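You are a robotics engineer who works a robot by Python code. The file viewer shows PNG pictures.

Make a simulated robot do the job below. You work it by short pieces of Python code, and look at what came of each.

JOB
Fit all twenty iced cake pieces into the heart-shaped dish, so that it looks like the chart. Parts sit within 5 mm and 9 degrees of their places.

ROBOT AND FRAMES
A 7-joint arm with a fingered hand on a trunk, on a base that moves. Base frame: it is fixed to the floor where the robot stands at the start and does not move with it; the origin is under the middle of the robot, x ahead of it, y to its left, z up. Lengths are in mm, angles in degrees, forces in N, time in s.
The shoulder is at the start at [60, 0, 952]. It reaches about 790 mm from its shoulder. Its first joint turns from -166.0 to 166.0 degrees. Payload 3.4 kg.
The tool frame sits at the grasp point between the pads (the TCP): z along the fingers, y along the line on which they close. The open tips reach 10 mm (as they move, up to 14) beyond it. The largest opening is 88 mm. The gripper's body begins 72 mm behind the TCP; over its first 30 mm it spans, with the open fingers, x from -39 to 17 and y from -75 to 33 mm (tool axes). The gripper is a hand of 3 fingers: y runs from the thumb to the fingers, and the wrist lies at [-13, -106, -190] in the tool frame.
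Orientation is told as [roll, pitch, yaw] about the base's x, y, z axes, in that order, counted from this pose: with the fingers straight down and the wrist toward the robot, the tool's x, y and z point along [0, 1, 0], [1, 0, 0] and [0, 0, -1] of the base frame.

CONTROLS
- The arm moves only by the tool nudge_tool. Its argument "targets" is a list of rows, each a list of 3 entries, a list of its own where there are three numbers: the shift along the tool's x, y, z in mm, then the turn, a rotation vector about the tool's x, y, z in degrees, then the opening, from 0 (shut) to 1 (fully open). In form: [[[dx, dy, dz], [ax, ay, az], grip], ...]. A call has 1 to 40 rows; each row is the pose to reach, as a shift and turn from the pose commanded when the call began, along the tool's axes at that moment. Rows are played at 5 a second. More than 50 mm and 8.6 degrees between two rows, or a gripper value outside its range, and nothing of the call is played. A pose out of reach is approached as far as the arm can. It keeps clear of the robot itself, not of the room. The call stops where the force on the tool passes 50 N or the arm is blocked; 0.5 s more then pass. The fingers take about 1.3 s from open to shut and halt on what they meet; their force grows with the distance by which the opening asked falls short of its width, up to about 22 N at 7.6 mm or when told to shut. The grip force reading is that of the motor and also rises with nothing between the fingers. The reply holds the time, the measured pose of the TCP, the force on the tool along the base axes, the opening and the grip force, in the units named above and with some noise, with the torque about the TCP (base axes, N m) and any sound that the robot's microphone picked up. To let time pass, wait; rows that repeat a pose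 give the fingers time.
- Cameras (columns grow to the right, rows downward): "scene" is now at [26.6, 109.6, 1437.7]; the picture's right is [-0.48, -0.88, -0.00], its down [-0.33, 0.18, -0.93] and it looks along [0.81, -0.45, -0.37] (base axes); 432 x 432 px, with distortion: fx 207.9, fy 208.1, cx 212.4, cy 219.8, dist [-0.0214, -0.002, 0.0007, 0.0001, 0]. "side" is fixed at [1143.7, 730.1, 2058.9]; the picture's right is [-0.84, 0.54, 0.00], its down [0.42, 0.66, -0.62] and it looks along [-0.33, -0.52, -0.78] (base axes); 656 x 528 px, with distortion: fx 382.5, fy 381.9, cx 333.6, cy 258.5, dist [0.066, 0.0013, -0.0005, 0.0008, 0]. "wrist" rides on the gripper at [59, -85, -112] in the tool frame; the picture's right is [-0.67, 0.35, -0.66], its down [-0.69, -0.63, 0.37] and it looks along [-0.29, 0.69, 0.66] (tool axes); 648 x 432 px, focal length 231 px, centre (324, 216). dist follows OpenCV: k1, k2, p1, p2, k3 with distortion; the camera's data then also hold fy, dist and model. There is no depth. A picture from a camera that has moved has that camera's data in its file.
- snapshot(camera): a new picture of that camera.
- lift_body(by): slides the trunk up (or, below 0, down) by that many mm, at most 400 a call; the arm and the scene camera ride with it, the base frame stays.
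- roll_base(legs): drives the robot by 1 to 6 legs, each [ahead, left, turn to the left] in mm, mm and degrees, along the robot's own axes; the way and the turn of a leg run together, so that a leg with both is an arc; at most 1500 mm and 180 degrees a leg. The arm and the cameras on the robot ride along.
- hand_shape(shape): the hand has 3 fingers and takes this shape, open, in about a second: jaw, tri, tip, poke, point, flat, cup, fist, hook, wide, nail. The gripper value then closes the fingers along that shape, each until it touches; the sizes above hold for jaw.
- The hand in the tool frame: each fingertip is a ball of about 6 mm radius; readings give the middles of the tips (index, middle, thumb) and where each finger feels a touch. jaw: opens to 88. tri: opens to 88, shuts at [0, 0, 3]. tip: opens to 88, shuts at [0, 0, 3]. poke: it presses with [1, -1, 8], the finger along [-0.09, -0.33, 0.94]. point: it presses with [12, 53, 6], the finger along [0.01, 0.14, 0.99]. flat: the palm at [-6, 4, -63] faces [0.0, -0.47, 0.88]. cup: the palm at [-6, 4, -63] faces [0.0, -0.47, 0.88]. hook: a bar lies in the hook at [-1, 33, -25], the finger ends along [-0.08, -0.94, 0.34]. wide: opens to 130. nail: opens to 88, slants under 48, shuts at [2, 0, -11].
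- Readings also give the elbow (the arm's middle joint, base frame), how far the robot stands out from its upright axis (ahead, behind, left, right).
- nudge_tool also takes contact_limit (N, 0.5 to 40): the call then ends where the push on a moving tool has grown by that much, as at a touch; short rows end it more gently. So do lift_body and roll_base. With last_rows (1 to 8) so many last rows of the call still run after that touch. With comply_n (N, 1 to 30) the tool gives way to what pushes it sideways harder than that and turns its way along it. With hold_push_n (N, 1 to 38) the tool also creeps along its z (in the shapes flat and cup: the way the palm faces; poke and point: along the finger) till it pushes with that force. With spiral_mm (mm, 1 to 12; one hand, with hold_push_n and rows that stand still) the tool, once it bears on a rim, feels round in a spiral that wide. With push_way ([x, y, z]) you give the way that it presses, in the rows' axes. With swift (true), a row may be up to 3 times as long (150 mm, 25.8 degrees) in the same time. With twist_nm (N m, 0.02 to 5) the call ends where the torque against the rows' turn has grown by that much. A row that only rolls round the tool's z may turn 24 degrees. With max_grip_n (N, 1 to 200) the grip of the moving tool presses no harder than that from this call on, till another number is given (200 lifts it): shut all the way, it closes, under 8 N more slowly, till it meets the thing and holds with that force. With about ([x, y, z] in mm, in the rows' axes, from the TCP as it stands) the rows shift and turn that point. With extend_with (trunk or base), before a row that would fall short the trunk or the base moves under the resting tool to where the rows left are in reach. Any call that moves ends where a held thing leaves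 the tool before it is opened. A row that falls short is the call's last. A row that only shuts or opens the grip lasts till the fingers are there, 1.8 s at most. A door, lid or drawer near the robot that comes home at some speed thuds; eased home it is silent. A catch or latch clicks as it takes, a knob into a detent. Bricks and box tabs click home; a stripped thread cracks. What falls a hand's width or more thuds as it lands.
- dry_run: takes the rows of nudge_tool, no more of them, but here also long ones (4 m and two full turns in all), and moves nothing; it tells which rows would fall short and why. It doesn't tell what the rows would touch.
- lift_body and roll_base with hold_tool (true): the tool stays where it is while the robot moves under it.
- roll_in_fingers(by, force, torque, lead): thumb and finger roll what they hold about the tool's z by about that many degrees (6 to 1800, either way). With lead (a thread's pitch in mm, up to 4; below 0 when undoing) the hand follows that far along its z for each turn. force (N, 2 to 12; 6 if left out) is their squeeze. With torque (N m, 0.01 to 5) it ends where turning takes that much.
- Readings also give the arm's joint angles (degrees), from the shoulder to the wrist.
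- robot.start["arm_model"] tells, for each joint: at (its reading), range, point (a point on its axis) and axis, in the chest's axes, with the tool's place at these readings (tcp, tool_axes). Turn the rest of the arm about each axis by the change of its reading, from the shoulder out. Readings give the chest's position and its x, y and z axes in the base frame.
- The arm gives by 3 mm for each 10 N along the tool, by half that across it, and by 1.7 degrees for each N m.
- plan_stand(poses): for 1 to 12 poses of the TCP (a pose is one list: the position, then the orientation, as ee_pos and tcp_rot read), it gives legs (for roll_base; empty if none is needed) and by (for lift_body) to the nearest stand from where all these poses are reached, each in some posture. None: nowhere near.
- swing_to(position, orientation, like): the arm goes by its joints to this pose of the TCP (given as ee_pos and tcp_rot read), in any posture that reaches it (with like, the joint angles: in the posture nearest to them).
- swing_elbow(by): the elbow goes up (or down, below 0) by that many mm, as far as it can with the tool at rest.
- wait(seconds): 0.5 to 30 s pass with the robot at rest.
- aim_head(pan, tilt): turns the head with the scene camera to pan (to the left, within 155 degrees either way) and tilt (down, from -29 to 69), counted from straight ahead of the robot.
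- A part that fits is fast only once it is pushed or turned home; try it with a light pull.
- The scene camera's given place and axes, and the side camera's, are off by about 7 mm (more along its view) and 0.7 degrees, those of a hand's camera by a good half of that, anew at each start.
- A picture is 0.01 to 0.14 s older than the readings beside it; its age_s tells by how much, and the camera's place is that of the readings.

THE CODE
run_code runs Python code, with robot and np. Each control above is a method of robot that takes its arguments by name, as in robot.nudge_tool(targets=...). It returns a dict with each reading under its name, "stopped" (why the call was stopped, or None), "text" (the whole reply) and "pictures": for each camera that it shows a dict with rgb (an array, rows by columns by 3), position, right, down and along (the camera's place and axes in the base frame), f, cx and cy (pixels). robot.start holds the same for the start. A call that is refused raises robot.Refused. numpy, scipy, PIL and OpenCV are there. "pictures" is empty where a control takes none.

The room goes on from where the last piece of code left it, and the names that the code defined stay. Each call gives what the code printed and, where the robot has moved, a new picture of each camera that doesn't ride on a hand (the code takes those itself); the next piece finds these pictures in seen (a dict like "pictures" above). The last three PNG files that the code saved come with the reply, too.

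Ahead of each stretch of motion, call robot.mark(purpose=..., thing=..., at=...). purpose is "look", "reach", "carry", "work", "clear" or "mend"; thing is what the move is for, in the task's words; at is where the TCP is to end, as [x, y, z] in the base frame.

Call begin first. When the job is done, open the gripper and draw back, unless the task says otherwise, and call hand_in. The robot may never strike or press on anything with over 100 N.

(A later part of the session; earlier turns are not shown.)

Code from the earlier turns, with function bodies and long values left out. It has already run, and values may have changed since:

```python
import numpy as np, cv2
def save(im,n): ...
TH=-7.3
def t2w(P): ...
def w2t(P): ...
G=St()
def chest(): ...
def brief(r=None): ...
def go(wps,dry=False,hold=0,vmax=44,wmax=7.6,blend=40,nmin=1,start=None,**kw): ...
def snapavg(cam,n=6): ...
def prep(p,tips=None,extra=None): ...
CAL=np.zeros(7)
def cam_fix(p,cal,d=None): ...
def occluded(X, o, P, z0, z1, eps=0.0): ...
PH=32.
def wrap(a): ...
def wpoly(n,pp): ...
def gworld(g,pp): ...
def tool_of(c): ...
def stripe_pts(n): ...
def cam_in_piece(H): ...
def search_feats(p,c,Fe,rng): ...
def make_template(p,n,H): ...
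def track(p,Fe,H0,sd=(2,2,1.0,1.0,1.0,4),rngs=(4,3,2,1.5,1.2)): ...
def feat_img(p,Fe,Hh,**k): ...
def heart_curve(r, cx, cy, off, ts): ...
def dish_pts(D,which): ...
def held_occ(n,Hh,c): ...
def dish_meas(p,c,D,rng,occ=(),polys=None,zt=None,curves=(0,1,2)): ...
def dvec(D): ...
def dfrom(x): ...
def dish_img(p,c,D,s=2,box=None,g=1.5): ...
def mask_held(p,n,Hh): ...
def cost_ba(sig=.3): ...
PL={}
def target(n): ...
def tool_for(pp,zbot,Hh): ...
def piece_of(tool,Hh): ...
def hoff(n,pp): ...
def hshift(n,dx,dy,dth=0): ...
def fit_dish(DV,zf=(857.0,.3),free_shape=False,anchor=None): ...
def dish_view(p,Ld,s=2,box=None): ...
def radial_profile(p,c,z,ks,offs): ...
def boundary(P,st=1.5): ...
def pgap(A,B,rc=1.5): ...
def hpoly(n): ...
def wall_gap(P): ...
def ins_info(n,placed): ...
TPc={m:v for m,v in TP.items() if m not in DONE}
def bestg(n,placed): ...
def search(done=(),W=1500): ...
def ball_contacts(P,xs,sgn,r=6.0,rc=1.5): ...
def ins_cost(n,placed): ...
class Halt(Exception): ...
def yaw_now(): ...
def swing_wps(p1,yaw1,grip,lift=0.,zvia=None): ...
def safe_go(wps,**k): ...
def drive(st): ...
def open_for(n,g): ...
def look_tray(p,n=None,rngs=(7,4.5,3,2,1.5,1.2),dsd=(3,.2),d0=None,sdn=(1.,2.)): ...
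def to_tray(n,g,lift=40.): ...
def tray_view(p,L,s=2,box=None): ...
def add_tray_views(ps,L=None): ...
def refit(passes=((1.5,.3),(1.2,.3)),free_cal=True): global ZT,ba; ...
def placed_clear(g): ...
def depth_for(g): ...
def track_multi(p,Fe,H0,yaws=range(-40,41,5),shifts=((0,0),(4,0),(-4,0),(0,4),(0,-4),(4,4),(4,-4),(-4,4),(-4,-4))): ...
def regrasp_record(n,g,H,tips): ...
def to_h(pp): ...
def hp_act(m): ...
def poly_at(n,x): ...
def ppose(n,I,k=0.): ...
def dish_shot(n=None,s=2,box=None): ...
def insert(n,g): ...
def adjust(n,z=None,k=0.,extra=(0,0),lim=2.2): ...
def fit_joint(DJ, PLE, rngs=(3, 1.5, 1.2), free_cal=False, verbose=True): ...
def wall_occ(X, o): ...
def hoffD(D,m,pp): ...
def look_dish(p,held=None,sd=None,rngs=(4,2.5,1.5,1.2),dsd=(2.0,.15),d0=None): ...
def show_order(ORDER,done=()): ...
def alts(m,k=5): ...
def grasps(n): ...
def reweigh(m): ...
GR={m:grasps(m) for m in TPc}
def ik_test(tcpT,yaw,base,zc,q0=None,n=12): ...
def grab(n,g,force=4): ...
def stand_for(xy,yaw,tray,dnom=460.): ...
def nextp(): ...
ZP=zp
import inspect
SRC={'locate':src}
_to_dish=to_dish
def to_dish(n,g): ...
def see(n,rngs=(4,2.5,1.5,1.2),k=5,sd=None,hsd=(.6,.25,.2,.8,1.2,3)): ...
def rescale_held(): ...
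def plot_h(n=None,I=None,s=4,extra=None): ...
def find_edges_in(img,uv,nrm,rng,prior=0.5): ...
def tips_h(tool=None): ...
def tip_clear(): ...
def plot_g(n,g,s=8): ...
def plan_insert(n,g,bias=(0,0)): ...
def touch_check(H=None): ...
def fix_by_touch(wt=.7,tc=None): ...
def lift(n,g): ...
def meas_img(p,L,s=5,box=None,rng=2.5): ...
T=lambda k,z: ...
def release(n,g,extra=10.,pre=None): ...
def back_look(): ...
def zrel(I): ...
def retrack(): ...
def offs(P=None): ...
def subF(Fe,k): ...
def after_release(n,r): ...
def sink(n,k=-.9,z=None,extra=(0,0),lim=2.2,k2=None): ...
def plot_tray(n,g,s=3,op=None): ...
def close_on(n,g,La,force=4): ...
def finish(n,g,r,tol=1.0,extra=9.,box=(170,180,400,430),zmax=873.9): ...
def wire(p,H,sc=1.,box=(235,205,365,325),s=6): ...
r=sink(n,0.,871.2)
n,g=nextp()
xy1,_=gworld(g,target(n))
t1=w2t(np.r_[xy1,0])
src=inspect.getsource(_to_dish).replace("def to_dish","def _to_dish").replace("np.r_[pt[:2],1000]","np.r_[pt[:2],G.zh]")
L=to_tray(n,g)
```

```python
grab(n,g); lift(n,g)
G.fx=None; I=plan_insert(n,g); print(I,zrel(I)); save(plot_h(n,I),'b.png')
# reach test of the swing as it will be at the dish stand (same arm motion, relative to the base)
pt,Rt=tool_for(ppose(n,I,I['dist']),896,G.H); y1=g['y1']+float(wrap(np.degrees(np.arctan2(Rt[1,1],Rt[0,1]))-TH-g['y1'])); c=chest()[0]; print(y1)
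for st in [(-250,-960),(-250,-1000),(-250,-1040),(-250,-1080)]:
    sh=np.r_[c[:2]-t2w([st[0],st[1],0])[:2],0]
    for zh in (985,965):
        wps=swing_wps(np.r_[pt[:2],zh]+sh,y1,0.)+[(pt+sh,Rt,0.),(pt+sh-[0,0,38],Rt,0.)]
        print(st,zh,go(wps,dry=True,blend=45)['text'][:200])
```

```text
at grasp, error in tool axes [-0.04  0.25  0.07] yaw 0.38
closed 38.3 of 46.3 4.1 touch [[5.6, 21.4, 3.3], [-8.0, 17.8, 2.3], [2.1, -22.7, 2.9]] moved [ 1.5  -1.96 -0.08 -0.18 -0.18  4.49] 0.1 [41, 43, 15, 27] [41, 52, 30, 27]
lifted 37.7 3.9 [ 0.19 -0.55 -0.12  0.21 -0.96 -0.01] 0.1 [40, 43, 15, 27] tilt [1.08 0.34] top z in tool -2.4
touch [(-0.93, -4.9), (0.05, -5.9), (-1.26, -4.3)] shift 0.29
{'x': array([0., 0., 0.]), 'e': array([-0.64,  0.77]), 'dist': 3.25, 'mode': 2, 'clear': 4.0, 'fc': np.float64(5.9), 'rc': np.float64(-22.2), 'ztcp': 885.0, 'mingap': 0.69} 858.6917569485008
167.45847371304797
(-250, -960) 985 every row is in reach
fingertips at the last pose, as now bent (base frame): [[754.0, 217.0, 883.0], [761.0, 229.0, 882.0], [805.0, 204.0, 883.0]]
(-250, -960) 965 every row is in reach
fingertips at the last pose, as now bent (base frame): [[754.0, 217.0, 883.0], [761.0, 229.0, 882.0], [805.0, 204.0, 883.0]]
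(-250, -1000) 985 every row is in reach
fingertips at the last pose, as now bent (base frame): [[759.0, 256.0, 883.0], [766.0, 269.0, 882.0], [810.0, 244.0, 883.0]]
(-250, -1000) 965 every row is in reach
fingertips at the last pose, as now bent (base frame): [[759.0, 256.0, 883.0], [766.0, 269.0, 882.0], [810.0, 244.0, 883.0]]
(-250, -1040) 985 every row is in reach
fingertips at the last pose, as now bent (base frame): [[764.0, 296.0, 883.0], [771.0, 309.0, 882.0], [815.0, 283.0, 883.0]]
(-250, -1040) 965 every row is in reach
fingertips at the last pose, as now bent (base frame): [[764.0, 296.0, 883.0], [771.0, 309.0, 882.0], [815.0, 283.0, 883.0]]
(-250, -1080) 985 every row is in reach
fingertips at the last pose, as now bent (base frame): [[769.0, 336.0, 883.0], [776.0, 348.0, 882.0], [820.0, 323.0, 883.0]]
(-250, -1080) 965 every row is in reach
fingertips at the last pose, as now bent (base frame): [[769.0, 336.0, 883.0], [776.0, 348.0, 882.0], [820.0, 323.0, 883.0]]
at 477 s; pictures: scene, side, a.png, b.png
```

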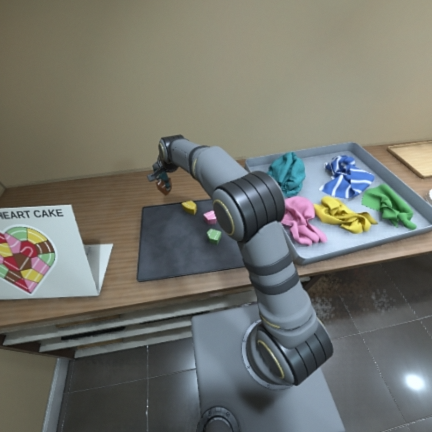

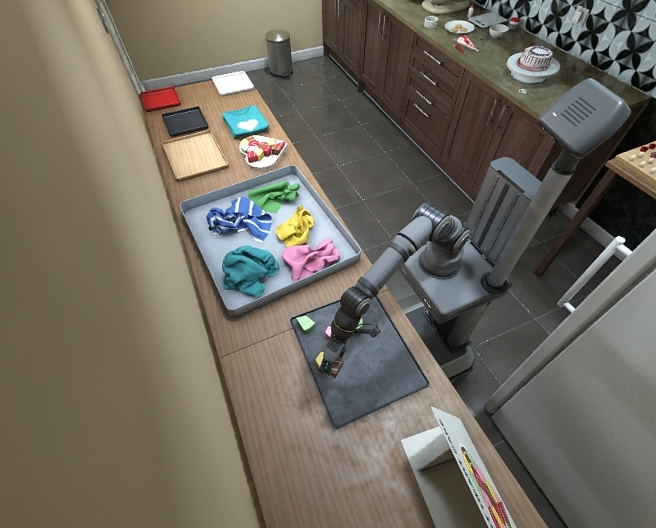

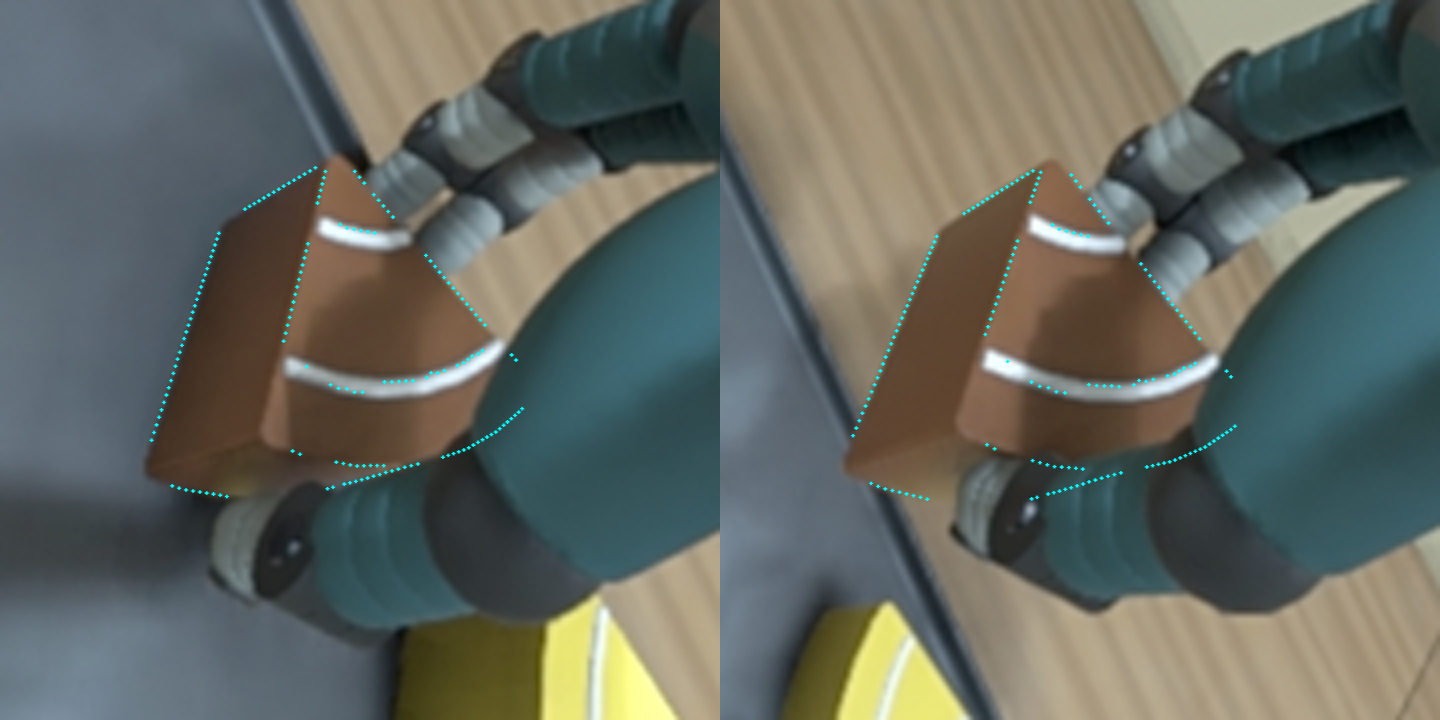

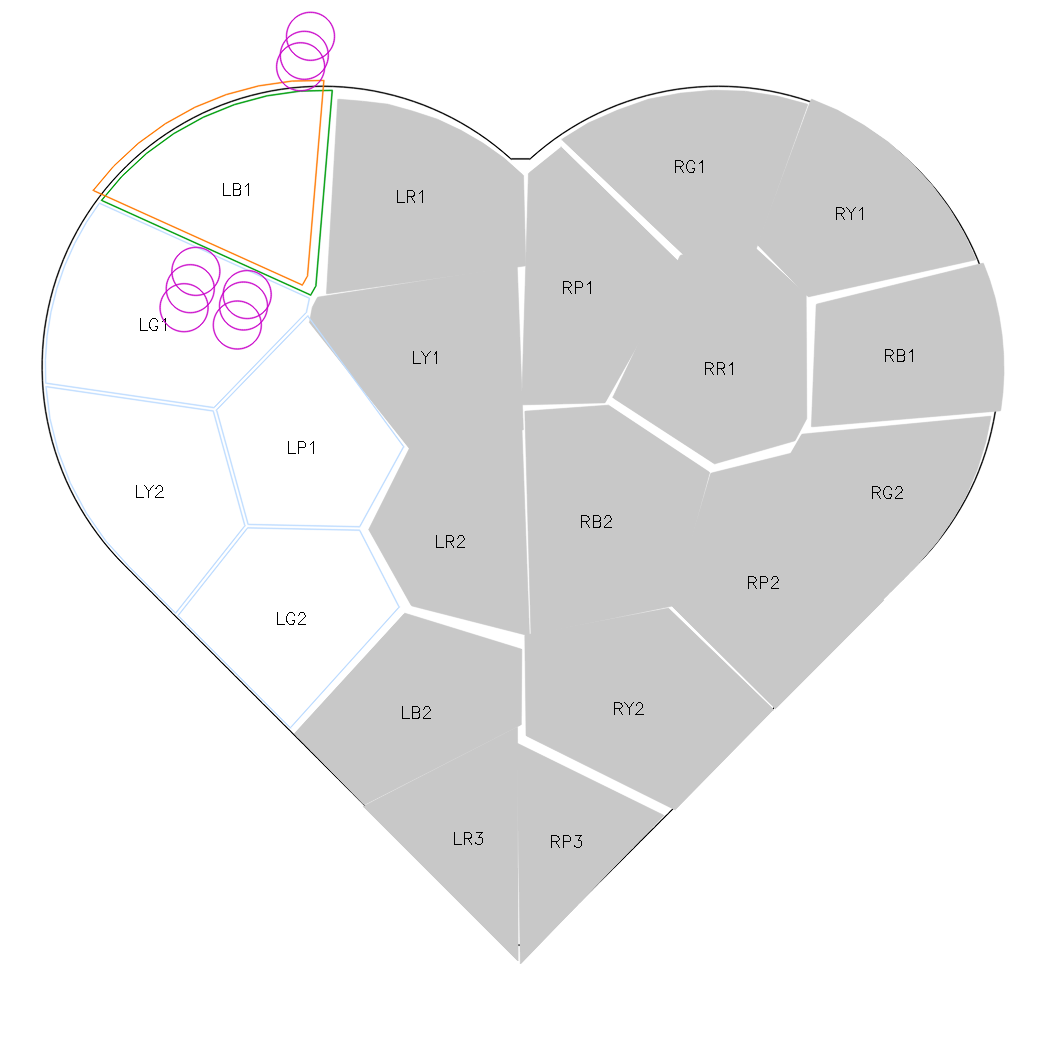

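```python
G.stand=(np.array([-250,-1040]),0,0,0,0); G.zh=965; G.fx=(.8,0,0)
to_dish(n,g); G.fx=None; G.zh=1000; print(offs(G.L['pp']),G.L['cnt'],zrel(G.I))
save(dish_shot(n,2),'c.png'); F=retrack()
```

```text
{'x': [0.8, 0.0, 0.0], 'e': [-0.87, 0.5], 'dist': 3.25, 'mode': 2, 'clear': 4.0, 'fc': np.float64(5.3), 'rc': np.float64(-21.3), 'ztcp': 885.0, 'mingap': 0.75}
stand [ -250 -1040] [0 0 0 0] yaw 167
t 487.2 stop None ee(T) [ 237.7 -901.4  923.5] rot [1.2, -0.6, 160.3] F [0.3, -1.3, -0.6] open 37.4 4.1 q [0.4, 64.6, 32.6, 47.8, -9.0, 105.1, -143.1] chest(T) [ -249.1 -1035.4  1083.8] hd 0.12
  held [0.5 0.  0.1 0.2 0.4 0.8] 0.12 [41, 43, 15, 22] | dish d [-1.   0.1  0.5] 0.19 112 | off [-0.44  0.95 -0.75] z 896.1 tilt [0.2 0.5] {'RP2': [-0.6, 0.3, 0.1], 'RY1': [-0.7, -0.2, -0.5], 'RB1': [-1.0, 0.4, -0.0], 'RR1': [-1.1, -0.3, 0.1], 'RB2': [-0.7, 0.2, 0.1], 'RY2': [-0.2, -0.5, 0.2], 'RP1': [-0.6, 0.8, 1.2], 'RP3': [-0.6, -0.2, 0.0]}
{'RP2': [0.6, -1.0, 0.2], 'LR3': [-0.2, -1.1, -0.1], 'RY1': [1.2, 0.1, -2.1], 'RB1': [1.7, -1.2, -0.2], 'RG2': [0.1, -1.3, 0.1], 'LB2': [0.6, -1.4, -0.3], 'RR1': [1.3, 0.4, 2.5], 'RB2': [1.4, -1.7, 1.6], 'RY2': [1.5, -0.6, 0.9], 'RP1': [0.0, -1.6, -0.5], 'RP3': [-0.6, -2.1, 1.0], 'RG1': [1.3, 0.2, -1.2], 'LR2': [1.8, 0.7, 2.2], 'LY1': [0.6, -1.0, 2.0], 'LR1': [0.8, -1.5, 1.8]} {'RP2': 55, 'LR3': 9, 'RY1': 27, 'RB1': 38, 'RG2': 47, 'LB2': 36, 'RR1': 47, 'RB2': 56, 'RY2': 54, 'RP1': 47, 'RP3': 43, 'RG1': 54, 'LR2': 30, 'LY1': 31, 'LR1': 41} 858.6917569485008
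loose track [0.4 0.2 0.4 0.2 0.5 0.8] 0.12 [41, 43, 15, 23] [(-0.08, -4.2), (-1.47, -4.5), (-0.18, -4.9)]
at 487 s; pictures: scene, side, c.png
```

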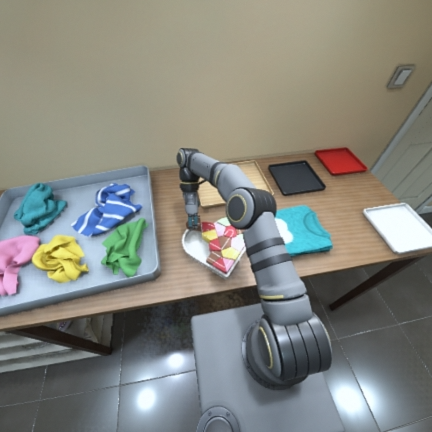

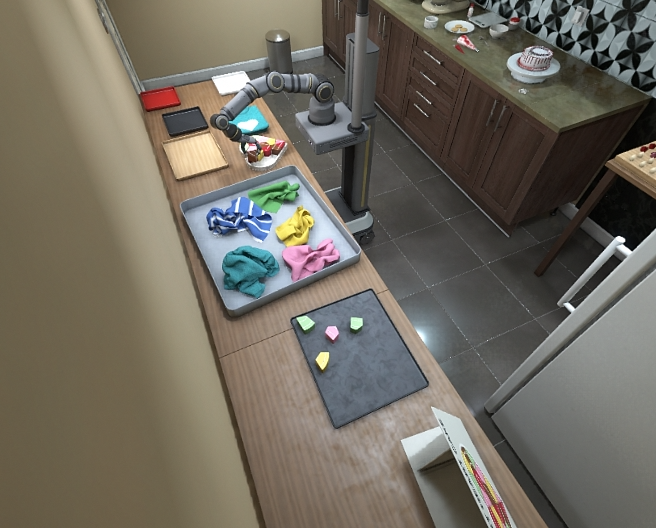

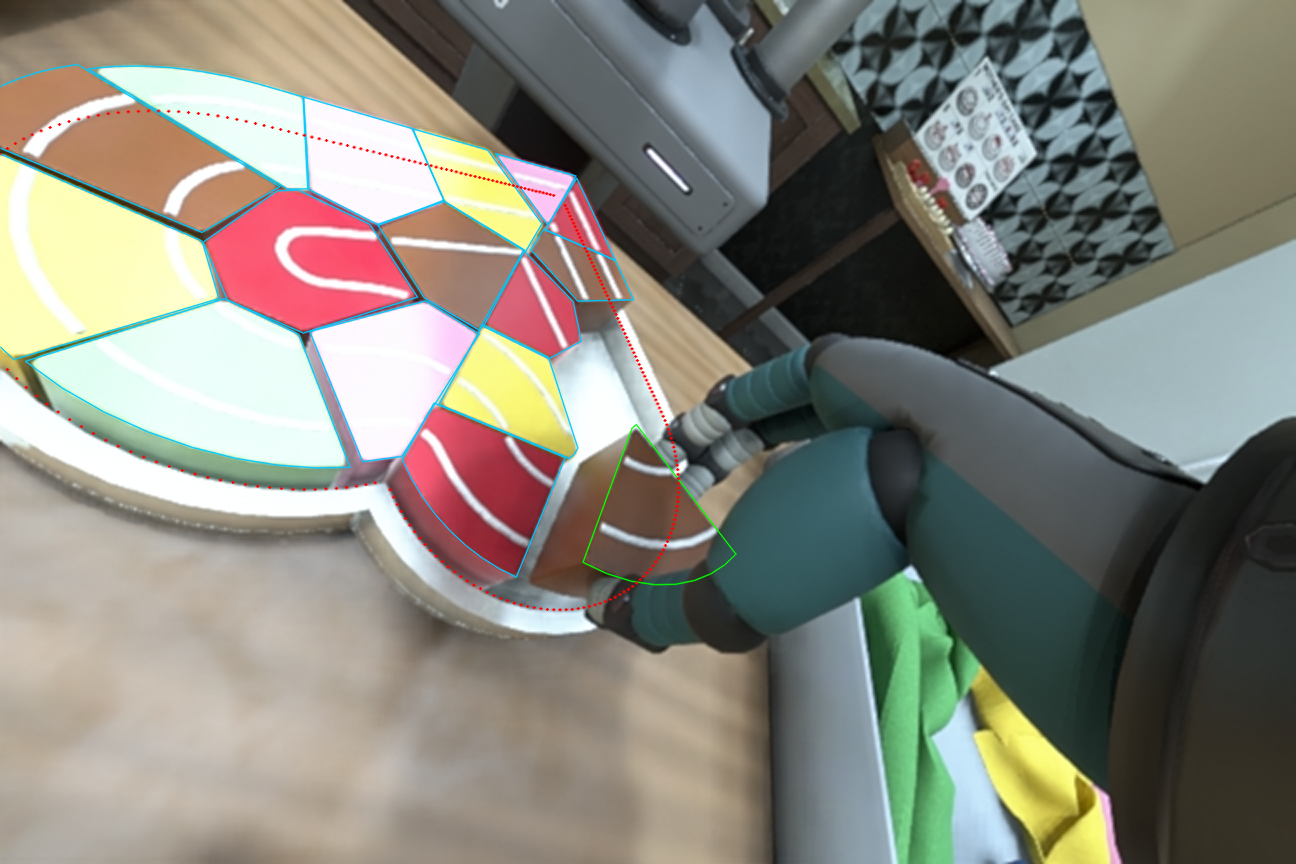

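```python
G.H0=G.H; PL.update(G.L['pp']); G.I['x']=np.array([.7,-.4,0.])
r=insert(n,g); brief(); tip_clear(); save(dish_shot(n,4,(160,130,420,380)),'a.png')
```

```text
stop: None [-0.8, -0.1, -0.5] zr 858.7
  held [-0.7  0.6 -0.2 -1.2 -3.7 -1. ] 0.34 [31, 29, 0, 24] | dish d [-0.7  1.   0.5] 0.18 115 | off [-2.41 -0.19  0.98] z 877.9 tilt [-0.5 -4. ] {'RR1': [-0.6, -0.2, -0.3], 'LR1': [0.4, 0.6, 1.0]}
t 489.0 stop None ee(T) [ 235.1 -900.3  904.1] rot [0.4, -0.3, 161.0] F [-0.8, -0.1, -0.5] open 37.4 4.1 q [0.9, 65.5, 32.4, 49.8, -9.6, 102.1, -144.6] chest(T) [ -249.1 -1035.4  1083.8] hd 0.12
index [-68.6 168.1] z 903.4 {} wall 42.2
middle [-82.  173.8] z 903.2 {} wall 28.4
thumb [-62.1 220.6] z 902.9 {} wall -3.7
at 489 s; pictures: scene, side, a.png
```

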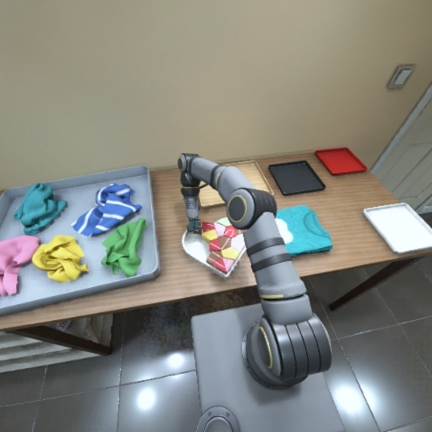

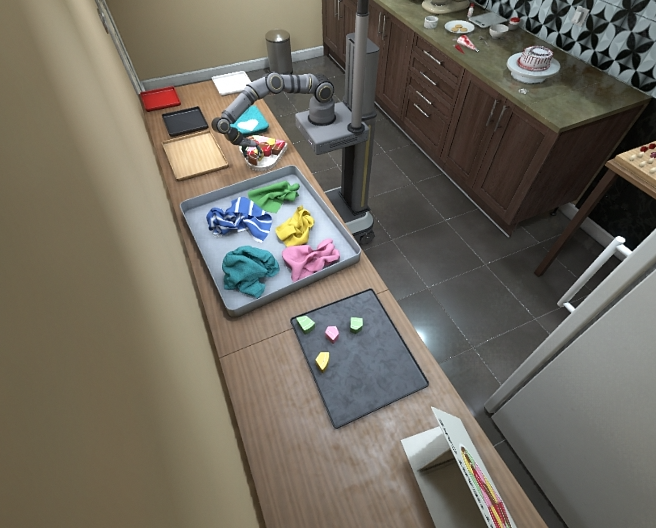

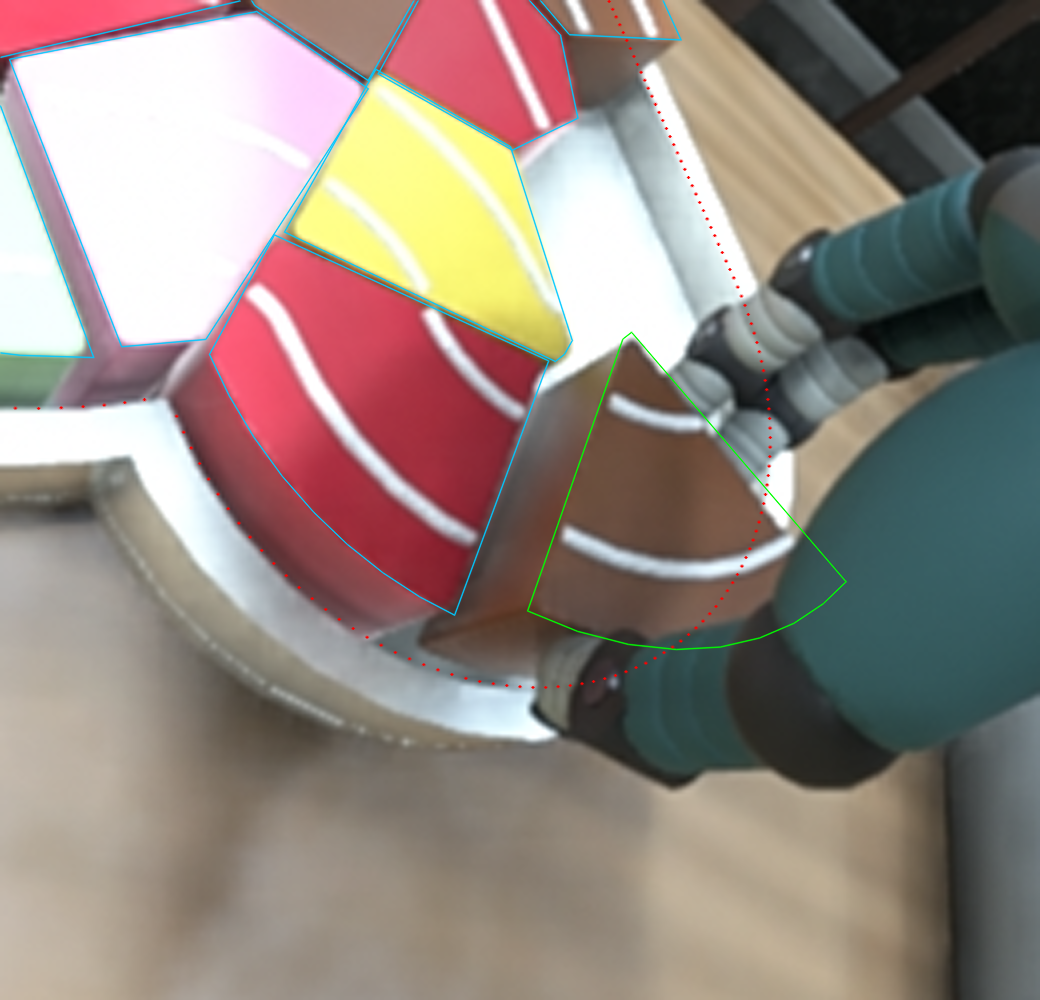

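```python
def vis_feats(p):
    c=cam_fix(p,CAL,G.dm if getattr(G,'dm',None) is not None else np.zeros(6)); t,R=tool_of(c); X=(G.Fe['X']@G.H0[1].T+G.H0[0])@R.T+t; low=G.Fe['kind']%2==0
    hid=wall_occ(X-[0,0,1.5],c[0])
    for m in PL: hid|=occluded(X,c[0],wpoly(m,PL[m]),ZP,ZP+PH,2.5)
    return subF(G.Fe,~(hid&low))
def see(n,rngs=(4,2.5,1.5,1.2),k=5,sd=None,hsd=(.6,.25,.2,.8,1.2,3)):
    p=prep(snapavg('wrist',k)); F=track(p,vis_feats(p),G.H0,sd=hsd); G.H=F['H']; L=look_dish(p,(n,G.H),sd,rngs=rngs,dsd=(2.5,.15)); pc=piece_of(L['tool'],G.H); G.p,G.L,G.pc=p,L,pc
    mv={m:np.round(L['pp'][m]-PL[m],1).tolist() for m in PL if np.abs((L['pp'][m]-PL[m])*[1,1,.5]).max()>.45}
    print('  held',F['x'].round(1),F['med'],F['n'],'| dish d',L['d'][:3].round(1),round(L['med'],2),L['nex'],'| off',hoff(n,pc[0]),'z',round(pc[1],1),'tilt',pc[2].round(1),mv)
    return L,pc
see(n); save(wire(G.p,G.H,.993,box=(245,200,385,320)),'a.png')
```

```text
held [-0.1  0.   0.1  0.2  0.4 -0.5] 0.2 [8, 38, 8, 24] | dish d [-0.6  1.   0.5] 0.19 116 | off [-0.31  0.36  0.52] z 877.7 tilt [-0.5  0.3] {'RR1': [-0.7, -0.2, -0.3], 'LR1': [0.4, 0.6, 0.9]}
at 489 s; pictures: a.png
```

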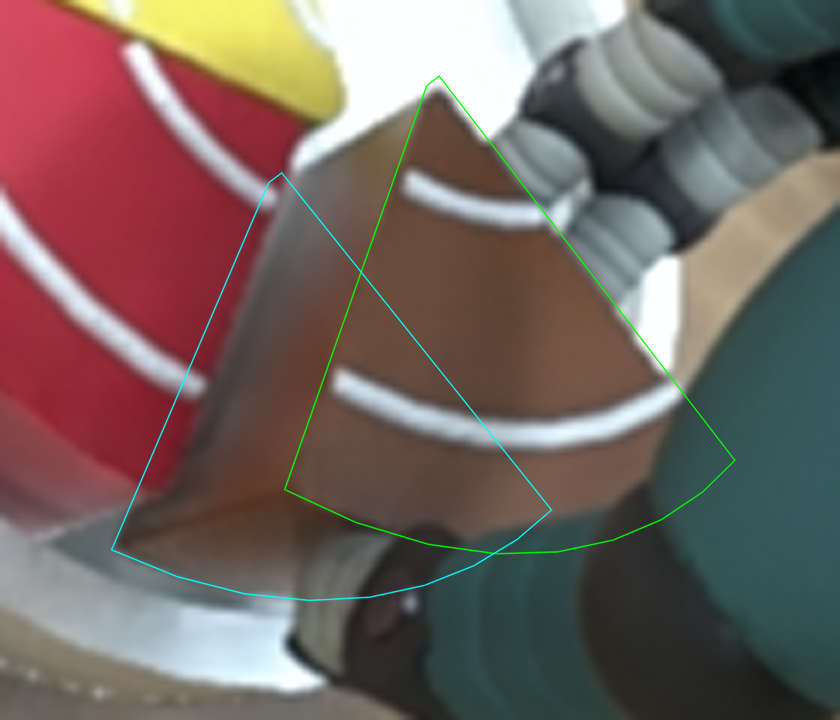

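```python
G.I['x']=np.array([.8,-.3,0.]); I=G.I; T=lambda dx,dy,z:tool_for(hshift(n,dx,dy,0),z,G.H)+(0.,)
r=go([T(.7,-.5,876.3),T(.7,-.5,872.),T(.8,0,859.0)],vmax=3.6,blend=.8,start=G.L['tool'],contact_limit=2.4); print(r['stopped'],r['wrist_force']); see(n)
finish(n,g,r,tol=1.2,zmax=861,box=(160,130,420,380))
```

```text
None [-0.3, 0.7, 0.1]
  held [ 0.7 -0.2  0.1 -0.4 -1.3  1.3] 0.26 [0, 36, 0, 22] | dish d [-0.9  0.8  1.8] 0.18 112 | off [ 1.49 -0.03 -1.84] z 859.3 tilt [-0.  -1.6] {'RR1': [-0.7, -0.2, -0.2], 'LY1': [-0.1, 0.6, 0.0], 'LR1': [0.6, 0.3, 0.1]}
t 490.9 stop None ee(T) [ 235.  -902.5  887.3] rot [0.5, -0.8, 160.6] F [-0.3, 0.7, 0.1] open 36.7 3.9 q [0.9, 67.7, 32.0, 49.4, -9.8, 100.8, -145.0] chest(T) [ -249.1 -1035.4  1083.8] hd 0.12
index [-67.2 167.8] z 885.3 {} wall 43.3
middle [-80.6 173.7] z 885.1 {} wall 29.6
thumb [-60.2 220.3] z 884.4 {} wall -3.1
released LB1 touch None track [ 1.44 -0.48 -1.37] off [ 1.42 -0.7  -0.92] z 858.7 tilt [ 0.2 -1.1] 0.23 [0, 50, 0, 25]
{'RP2': [0.6, -1.4, 0.5], 'LR3': [-0.2, -1.2, -0.2], 'RY1': [1.4, -0.2, -2.5], 'RB1': [1.8, -1.6, -0.0], 'RG2': [0.5, -1.6, 0.3], 'LB2': [0.4, -1.6, -0.3], 'RR1': [1.6, -0.3, 2.2], 'RB2': [1.3, -2.0, 1.4], 'RY2': [1.8, -0.8, 1.1], 'RP1': [0.2, -1.8, -0.6], 'RP3': [-0.6, -2.6, 1.1], 'RG1': [1.5, 0.1, -1.2], 'LR2': [1.7, 0.4, 2.2], 'LY1': [-0.0, -1.2, 2.0], 'LR1': [0.8, -1.1, 1.2], 'LB1': [1.4, -0.7, -0.9]}
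at 492 s; pictures: scene, side, b.png, a.png
```

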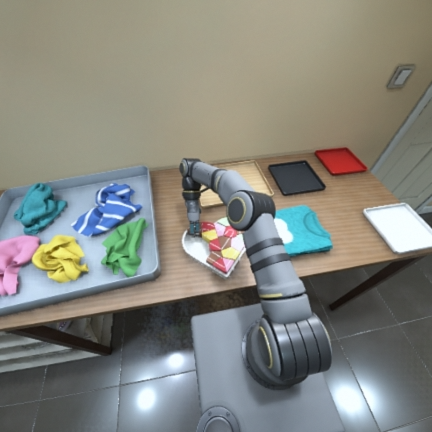

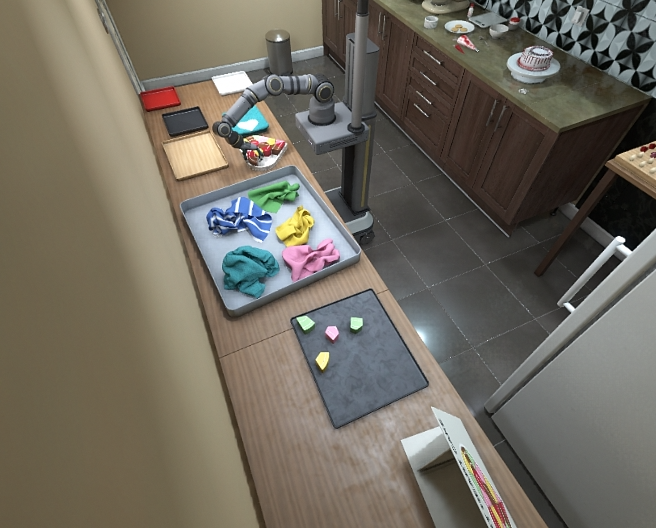

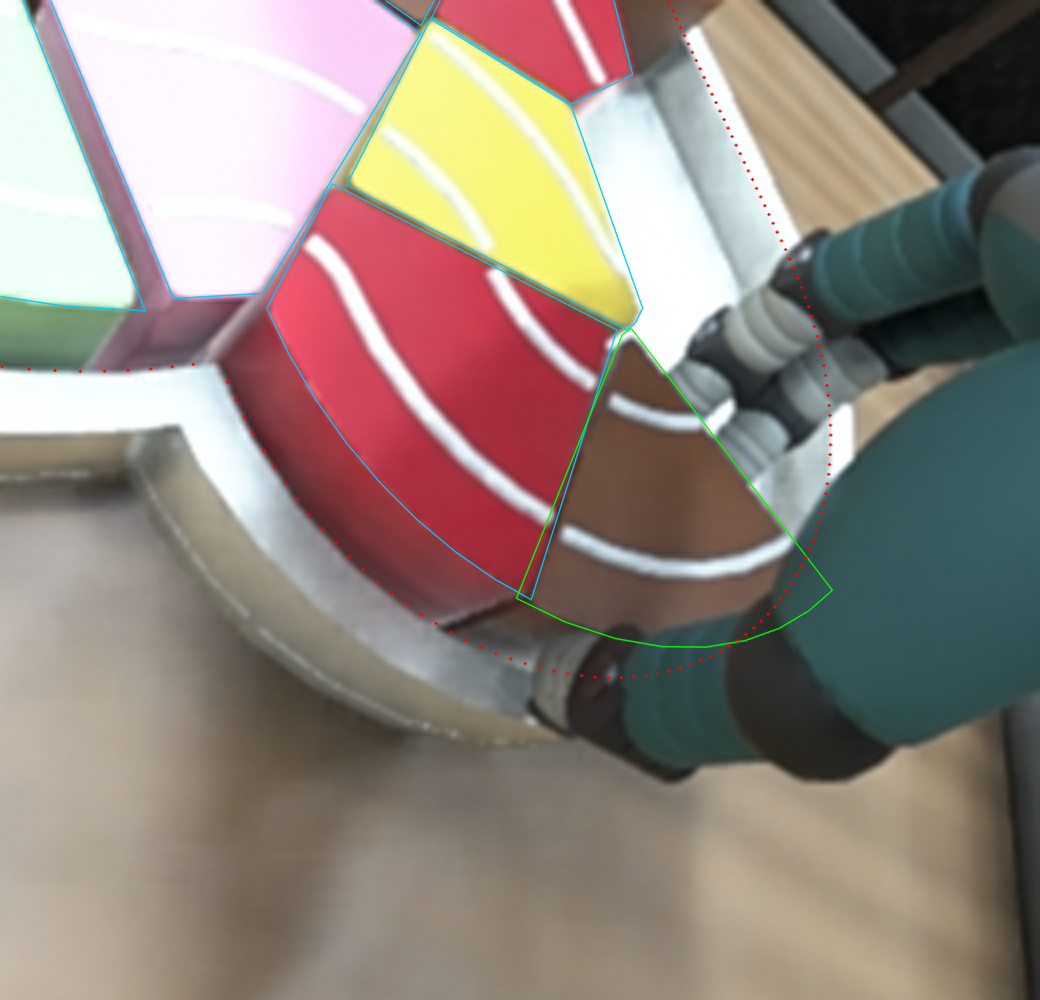

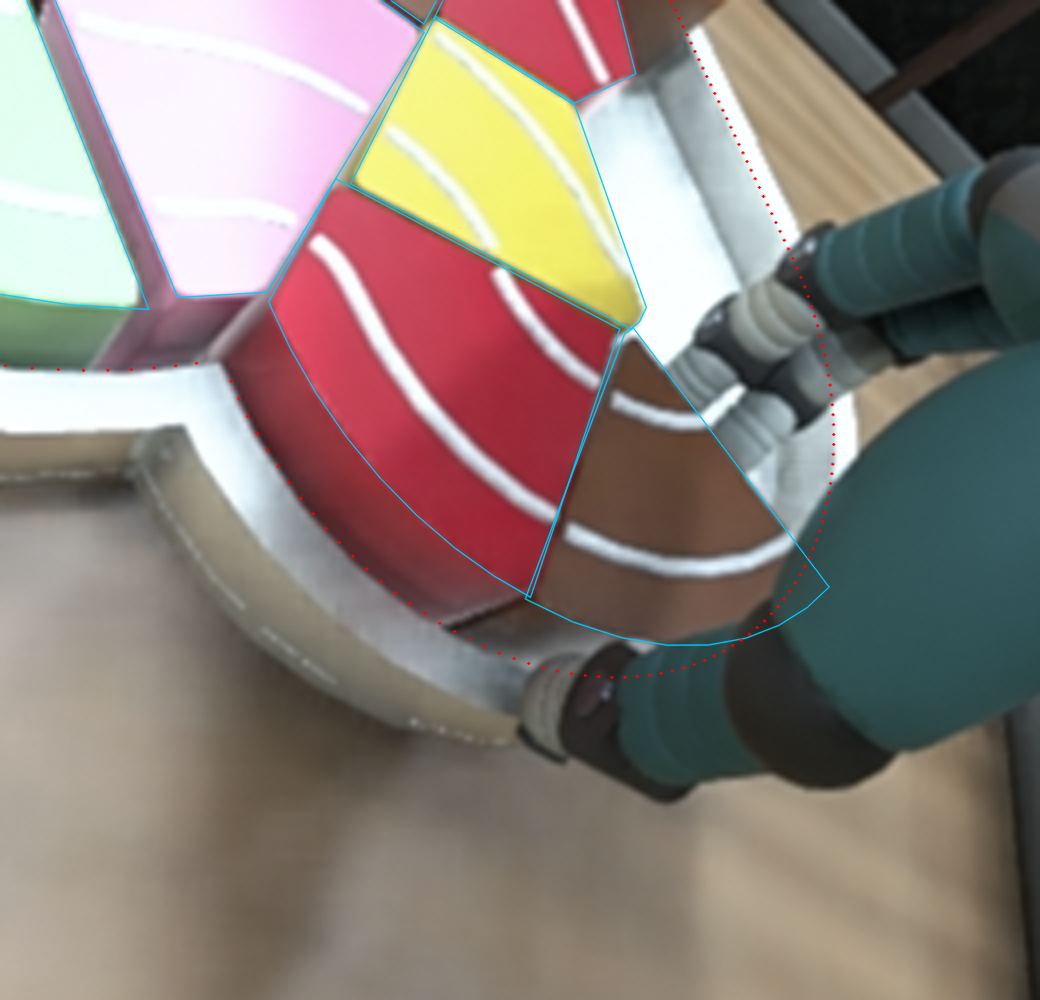

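```python
n,g=nextp(); _=plot_tray(n,g); alts(n,8); L=to_tray(n,g)
save(tray_view(G.hov,L),'a.png'); save(plot_g(n,g,5),'c.png'); Lb=back_look()
```

```text
{'LG1': 100.9, 'LP1': 29.0, 'LY2': 111.0}
    LG2 q 3 ph 321.0 w 41 (-2, -2, -2) 0.63 2 off 0.0 yaw -27 -128 yc 4.2
    LG2 q 6 ph 144.0 w 41 (-2, -2, 4) 0.6 4 off 0.0 yaw 156 55 yc 35.7
    LG2 q 11 ph 222.0 w 46 (3, 3, 13) 0.36 9 off 1.0 yaw -126 133 yc 73.9
    LG2 q 12 ph 33.0 w 46 (-5, -6, -11) 0.75 9 off 0.0 yaw 45 -56 yc -1.5
    LG2 q 20 ph 123.0 w 42 (20, -32, -16) 0.6 18 off 1.0 yaw 135 34 yc 9.9
    LG2 q 23 ph 60.0 w 45 (30, -33, 15) 0.51 14 off -2.0 yaw 72 -29 yc -0.6
    LG2 q 30 ph 342.0 w 42 (45, -23, 19) 0.24 17 off 11.0 yaw -6 -107 yc 1.4
    LG2 q 31 ph 243.0 w 44 (-18, -18, -25) 1.0 24 off -4.0 yaw -105 154 yc 44.0
stand [-384.    -62.43] [460.3  26.3 -53.1   0.5]
would fall short: row 27 (row 27: the arm is stretched; short by 3.0 mm and 231.0 degrees; another posture of the arm reaches the last pose; with extend_with the robot looks for a place from which the rows are in reach)
fingertips at the last pose, as now bent (base frame): [[772.0, -760.0, 1011.0], [763.0, -771.0, 1011.0], [719.0, -731.0, 1012.0]]
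Traceback (most recent call last):
  File "code166", line 1, in <module>
    n,g=nextp(); _=plot_tray(n,g); alts(n,8); L=to_tray(n,g)
                                                ~~~~~~~^^^^^
  File "code57", line 35, in to_tray
    safe_go(swing_wps(rel,g['y0'],open_for(n,g),lift),blend=45); G.yaw=g['y0']
    ~~~~~~~^^^^^^^^^^^^^^^^^^^^^^^^^^^^^^^^^^^^^^^^^^^^^^^^^^^^
  File "code57", line 20, in safe_go
    if not t.startswith('every row is in reach'): print(t); raise Halt('reach')
                                                            ^^^^^^^^^^^^^^^^^^^
Halt: reach
at 492 s; pictures: scene, side
```

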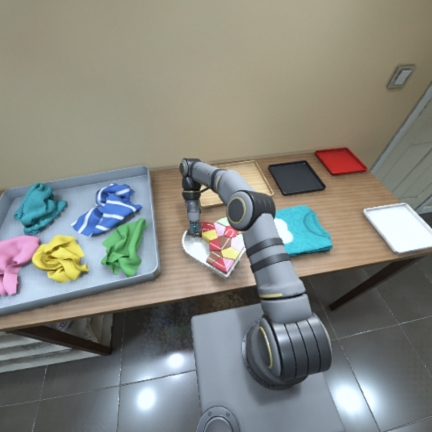

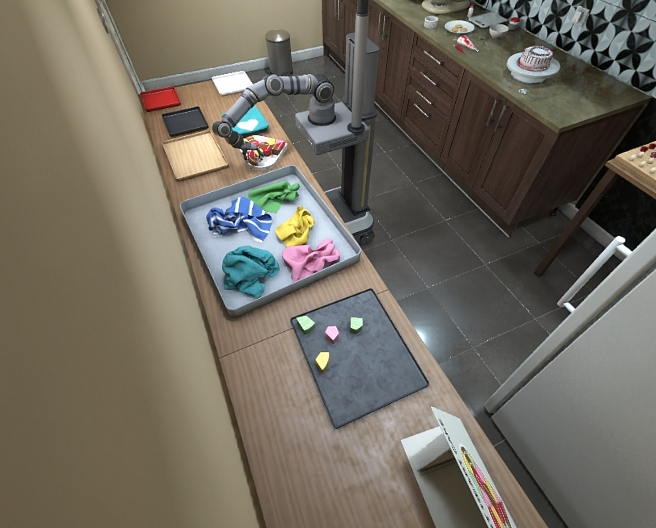

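```python
g=min([a for a in GR[n] if a['ph']==33],key=lambda a:a['q']); print(g['off'],g['ang'],g['w'],g['y0'],g['y1']); _=plot_tray(n,g)
save(plot_g(n,g,5),'c.png')
L=to_tray(n,g)
save(tray_view(G.hov,L),'a.png'); Lb=back_look()
```

```text
0.0 (-5, -6, -11) 46.34328536554655 45.25089935383912 -55.623049603332774
{'LG1': 118.7, 'LP1': 30.8, 'LY2': 94.0}
stand [-300.   -265.63] [465.3  38.2   7.1  -1.7]
t 503.6 stop None ee(T) [191.1 107.7 916.1] rot [0.2, 0.1, 38.1] F [-0.1, 0.8, -0.1] open 56.9 0.1 q [-33.9, 40.4, 6.8, 86.0, 2.2, 17.1, -9.9] chest(T) [-297.6 -267.4 1084. ] hd -0.25
d [0.16 2.45 0.46 0.06 0.01 0.06] med 0.1 piece [-0.02 -0.08 -0.15] [0.37 0.4  0.45] 65 0.09601484740584862
{'RP2': 0, 'LR3': 0, 'RY1': 0, 'RB1': 0, 'RG2': 0, 'LB2': 0, 'RR1': 0, 'RB2': 0, 'RY2': 0, 'RP1': 0, 'RP3': 0, 'RG1': 0, 'LR2': 0, 'LY1': 0, 'LR1': 0, 'LB1': 0} 0 {'RP2': [0.6, -1.4, 0.5], 'LR3': [-0.2, -1.2, -0.2], 'RY1': [1.4, -0.2, -2.5], 'RB1': [1.8, -1.6, -0.0], 'RG2': [0.5, -1.6, 0.3], 'LB2': [0.4, -1.6, -0.3], 'RR1': [1.6, -0.3, 2.2], 'RB2': [1.3, -2.0, 1.4], 'RY2': [1.8, -0.8, 1.1], 'RP1': [0.2, -1.8, -0.6], 'RP3': [-0.6, -2.6, 1.1], 'RG1': [1.5, 0.1, -1.2], 'LR2': [1.7, 0.4, 2.2], 'LY1': [-0.0, -1.2, 2.0], 'LR1': [0.8, -1.1, 1.2], 'LB1': [1.4, -0.7, -0.9]}
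at 504 s; pictures: scene, side, c.png, a.png
```

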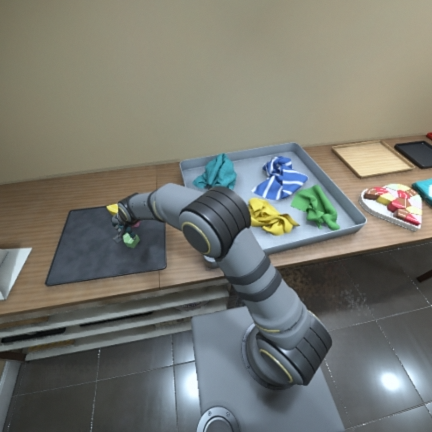

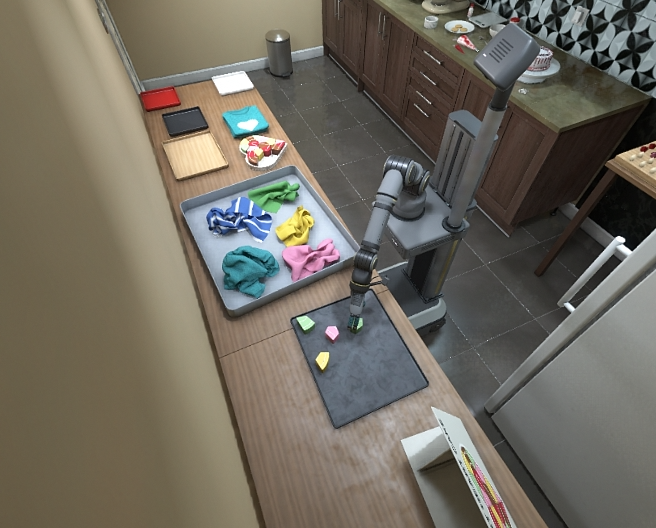

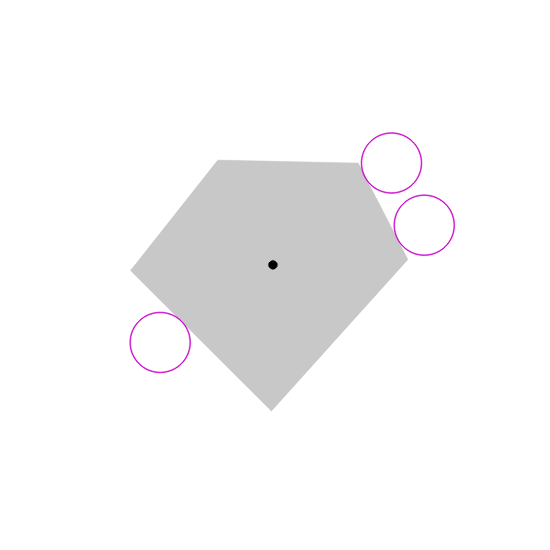

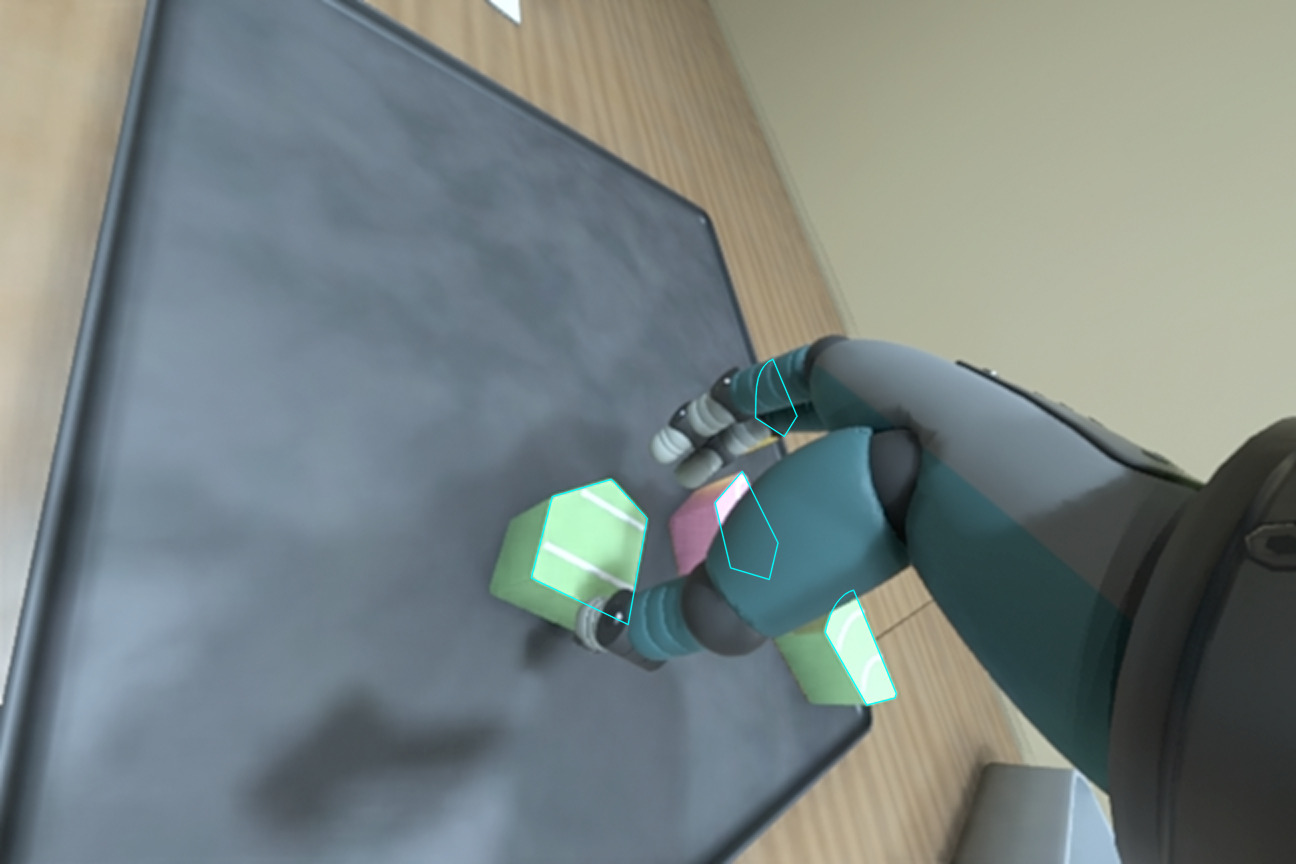

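```python
grab(n,g); lift(n,g)
G.fx=(.7,-.7,.3); to_dish(n,g); G.fx=None; print(offs(G.L['pp']),G.L['cnt'],zrel(G.I))
save(plot_h(n,G.I),'b.png'); save(dish_shot(n,2),'c.png'); F=retrack()
```

```text
at grasp, error in tool axes [-0.37  0.05 -0.76] yaw -0.01
closed 39.4 of 46.3 4.1 touch [[4.8, 20.5, 3.7], [-9.3, 19.7, 3.6], [1.0, -26.3, 2.2]] moved [-0.13 -3.06 -0.61  0.79 -0.56 -0.81] 0.08 [30, 48, 17, 39] [29, 58, 17, 39]
lifted 39.3 4.0 [-0.1  -0.39  0.1   0.33 -0.59  0.5 ] 0.09 [30, 45, 17, 39] tilt [0.86 1.26] top z in tool -2.0
touch [(0.48, -4.8), (-0.35, -4.5), (-0.64, -3.9)] shift 0.25
{'x': [0.7, -0.7, 0.3], 'e': [-0.94, 0.34], 'dist': 3.25, 'mode': 2, 'clear': 4.0, 'fc': np.float64(-19.5), 'rc': np.float64(-21.4), 'ztcp': 902.2, 'mingap': 0.59}
stand [-318.  -498.5] [465.9 -46.8  -8.8  -1.7] yaw -56
t 516.1 stop None ee(T) [ 133.9 -918.2  925. ] rot [1.0, -1.1, -63.1] F [0.4, 0.1, -0.4] open 38.8 3.6 q [28.4, 41.5, -25.1, 86.9, 29.0, 18.2, -10.9] chest(T) [-316.9 -500.5 1083.4] hd -0.02
  held [ 0.5  0.1 -0.1  0.3  0.1  0.1] 0.13 [28, 48, 17, 39] | dish d [-0.7 -0.8 -0.6] 0.21 73 | off [-1.58  3.46  0.11] z 896.2 tilt [ 0.1 -0.4] {'RR1': [0.5, 0.3, 0.0], 'LY1': [0.2, -0.5, -0.0], 'LR1': [-0.1, -0.6, 0.6]}
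{'RP2': [0.6, -1.4, 0.5], 'LR3': [-0.1, -1.2, -0.9], 'RY1': [1.7, -0.0, -2.3], 'RB1': [1.9, -1.8, -0.2], 'RG2': [0.5, -1.6, 0.3], 'LB2': [0.2, -1.9, -0.2], 'RR1': [1.2, 0.2, 2.2], 'RB2': [1.3, -1.8, 1.3], 'RY2': [1.8, -0.8, 1.0], 'RP1': [0.6, -1.7, -0.6], 'RP3': [-0.6, -2.4, 1.0], 'RG1': [1.6, 0.4, -1.3], 'LR2': [1.8, 0.5, 2.1], 'LY1': [0.5, -1.0, 1.9], 'LR1': [1.4, -1.2, 1.8], 'LB1': [1.6, -0.7, -0.4]} {'RP2': 0, 'LR3': 19, 'RY1': 40, 'RB1': 11, 'RG2': 0, 'LB2': 3, 'RR1': 24, 'RB2': 12, 'RY2': 10, 'RP1': 47, 'RP3': 10, 'RG1': 52, 'LR2': 12, 'LY1': 41, 'LR1': 46, 'LB1': 62} 872.7645245680586
loose track [ 0.5  0.1 -0.2  0.3  0.1  0.1] 0.12 [29, 48, 17, 39] [(0.71, -5.0), (-0.8, -3.9), (-0.93, -5.6)]
at 516 s; pictures: scene, side, a.png, b.png, c.png
```

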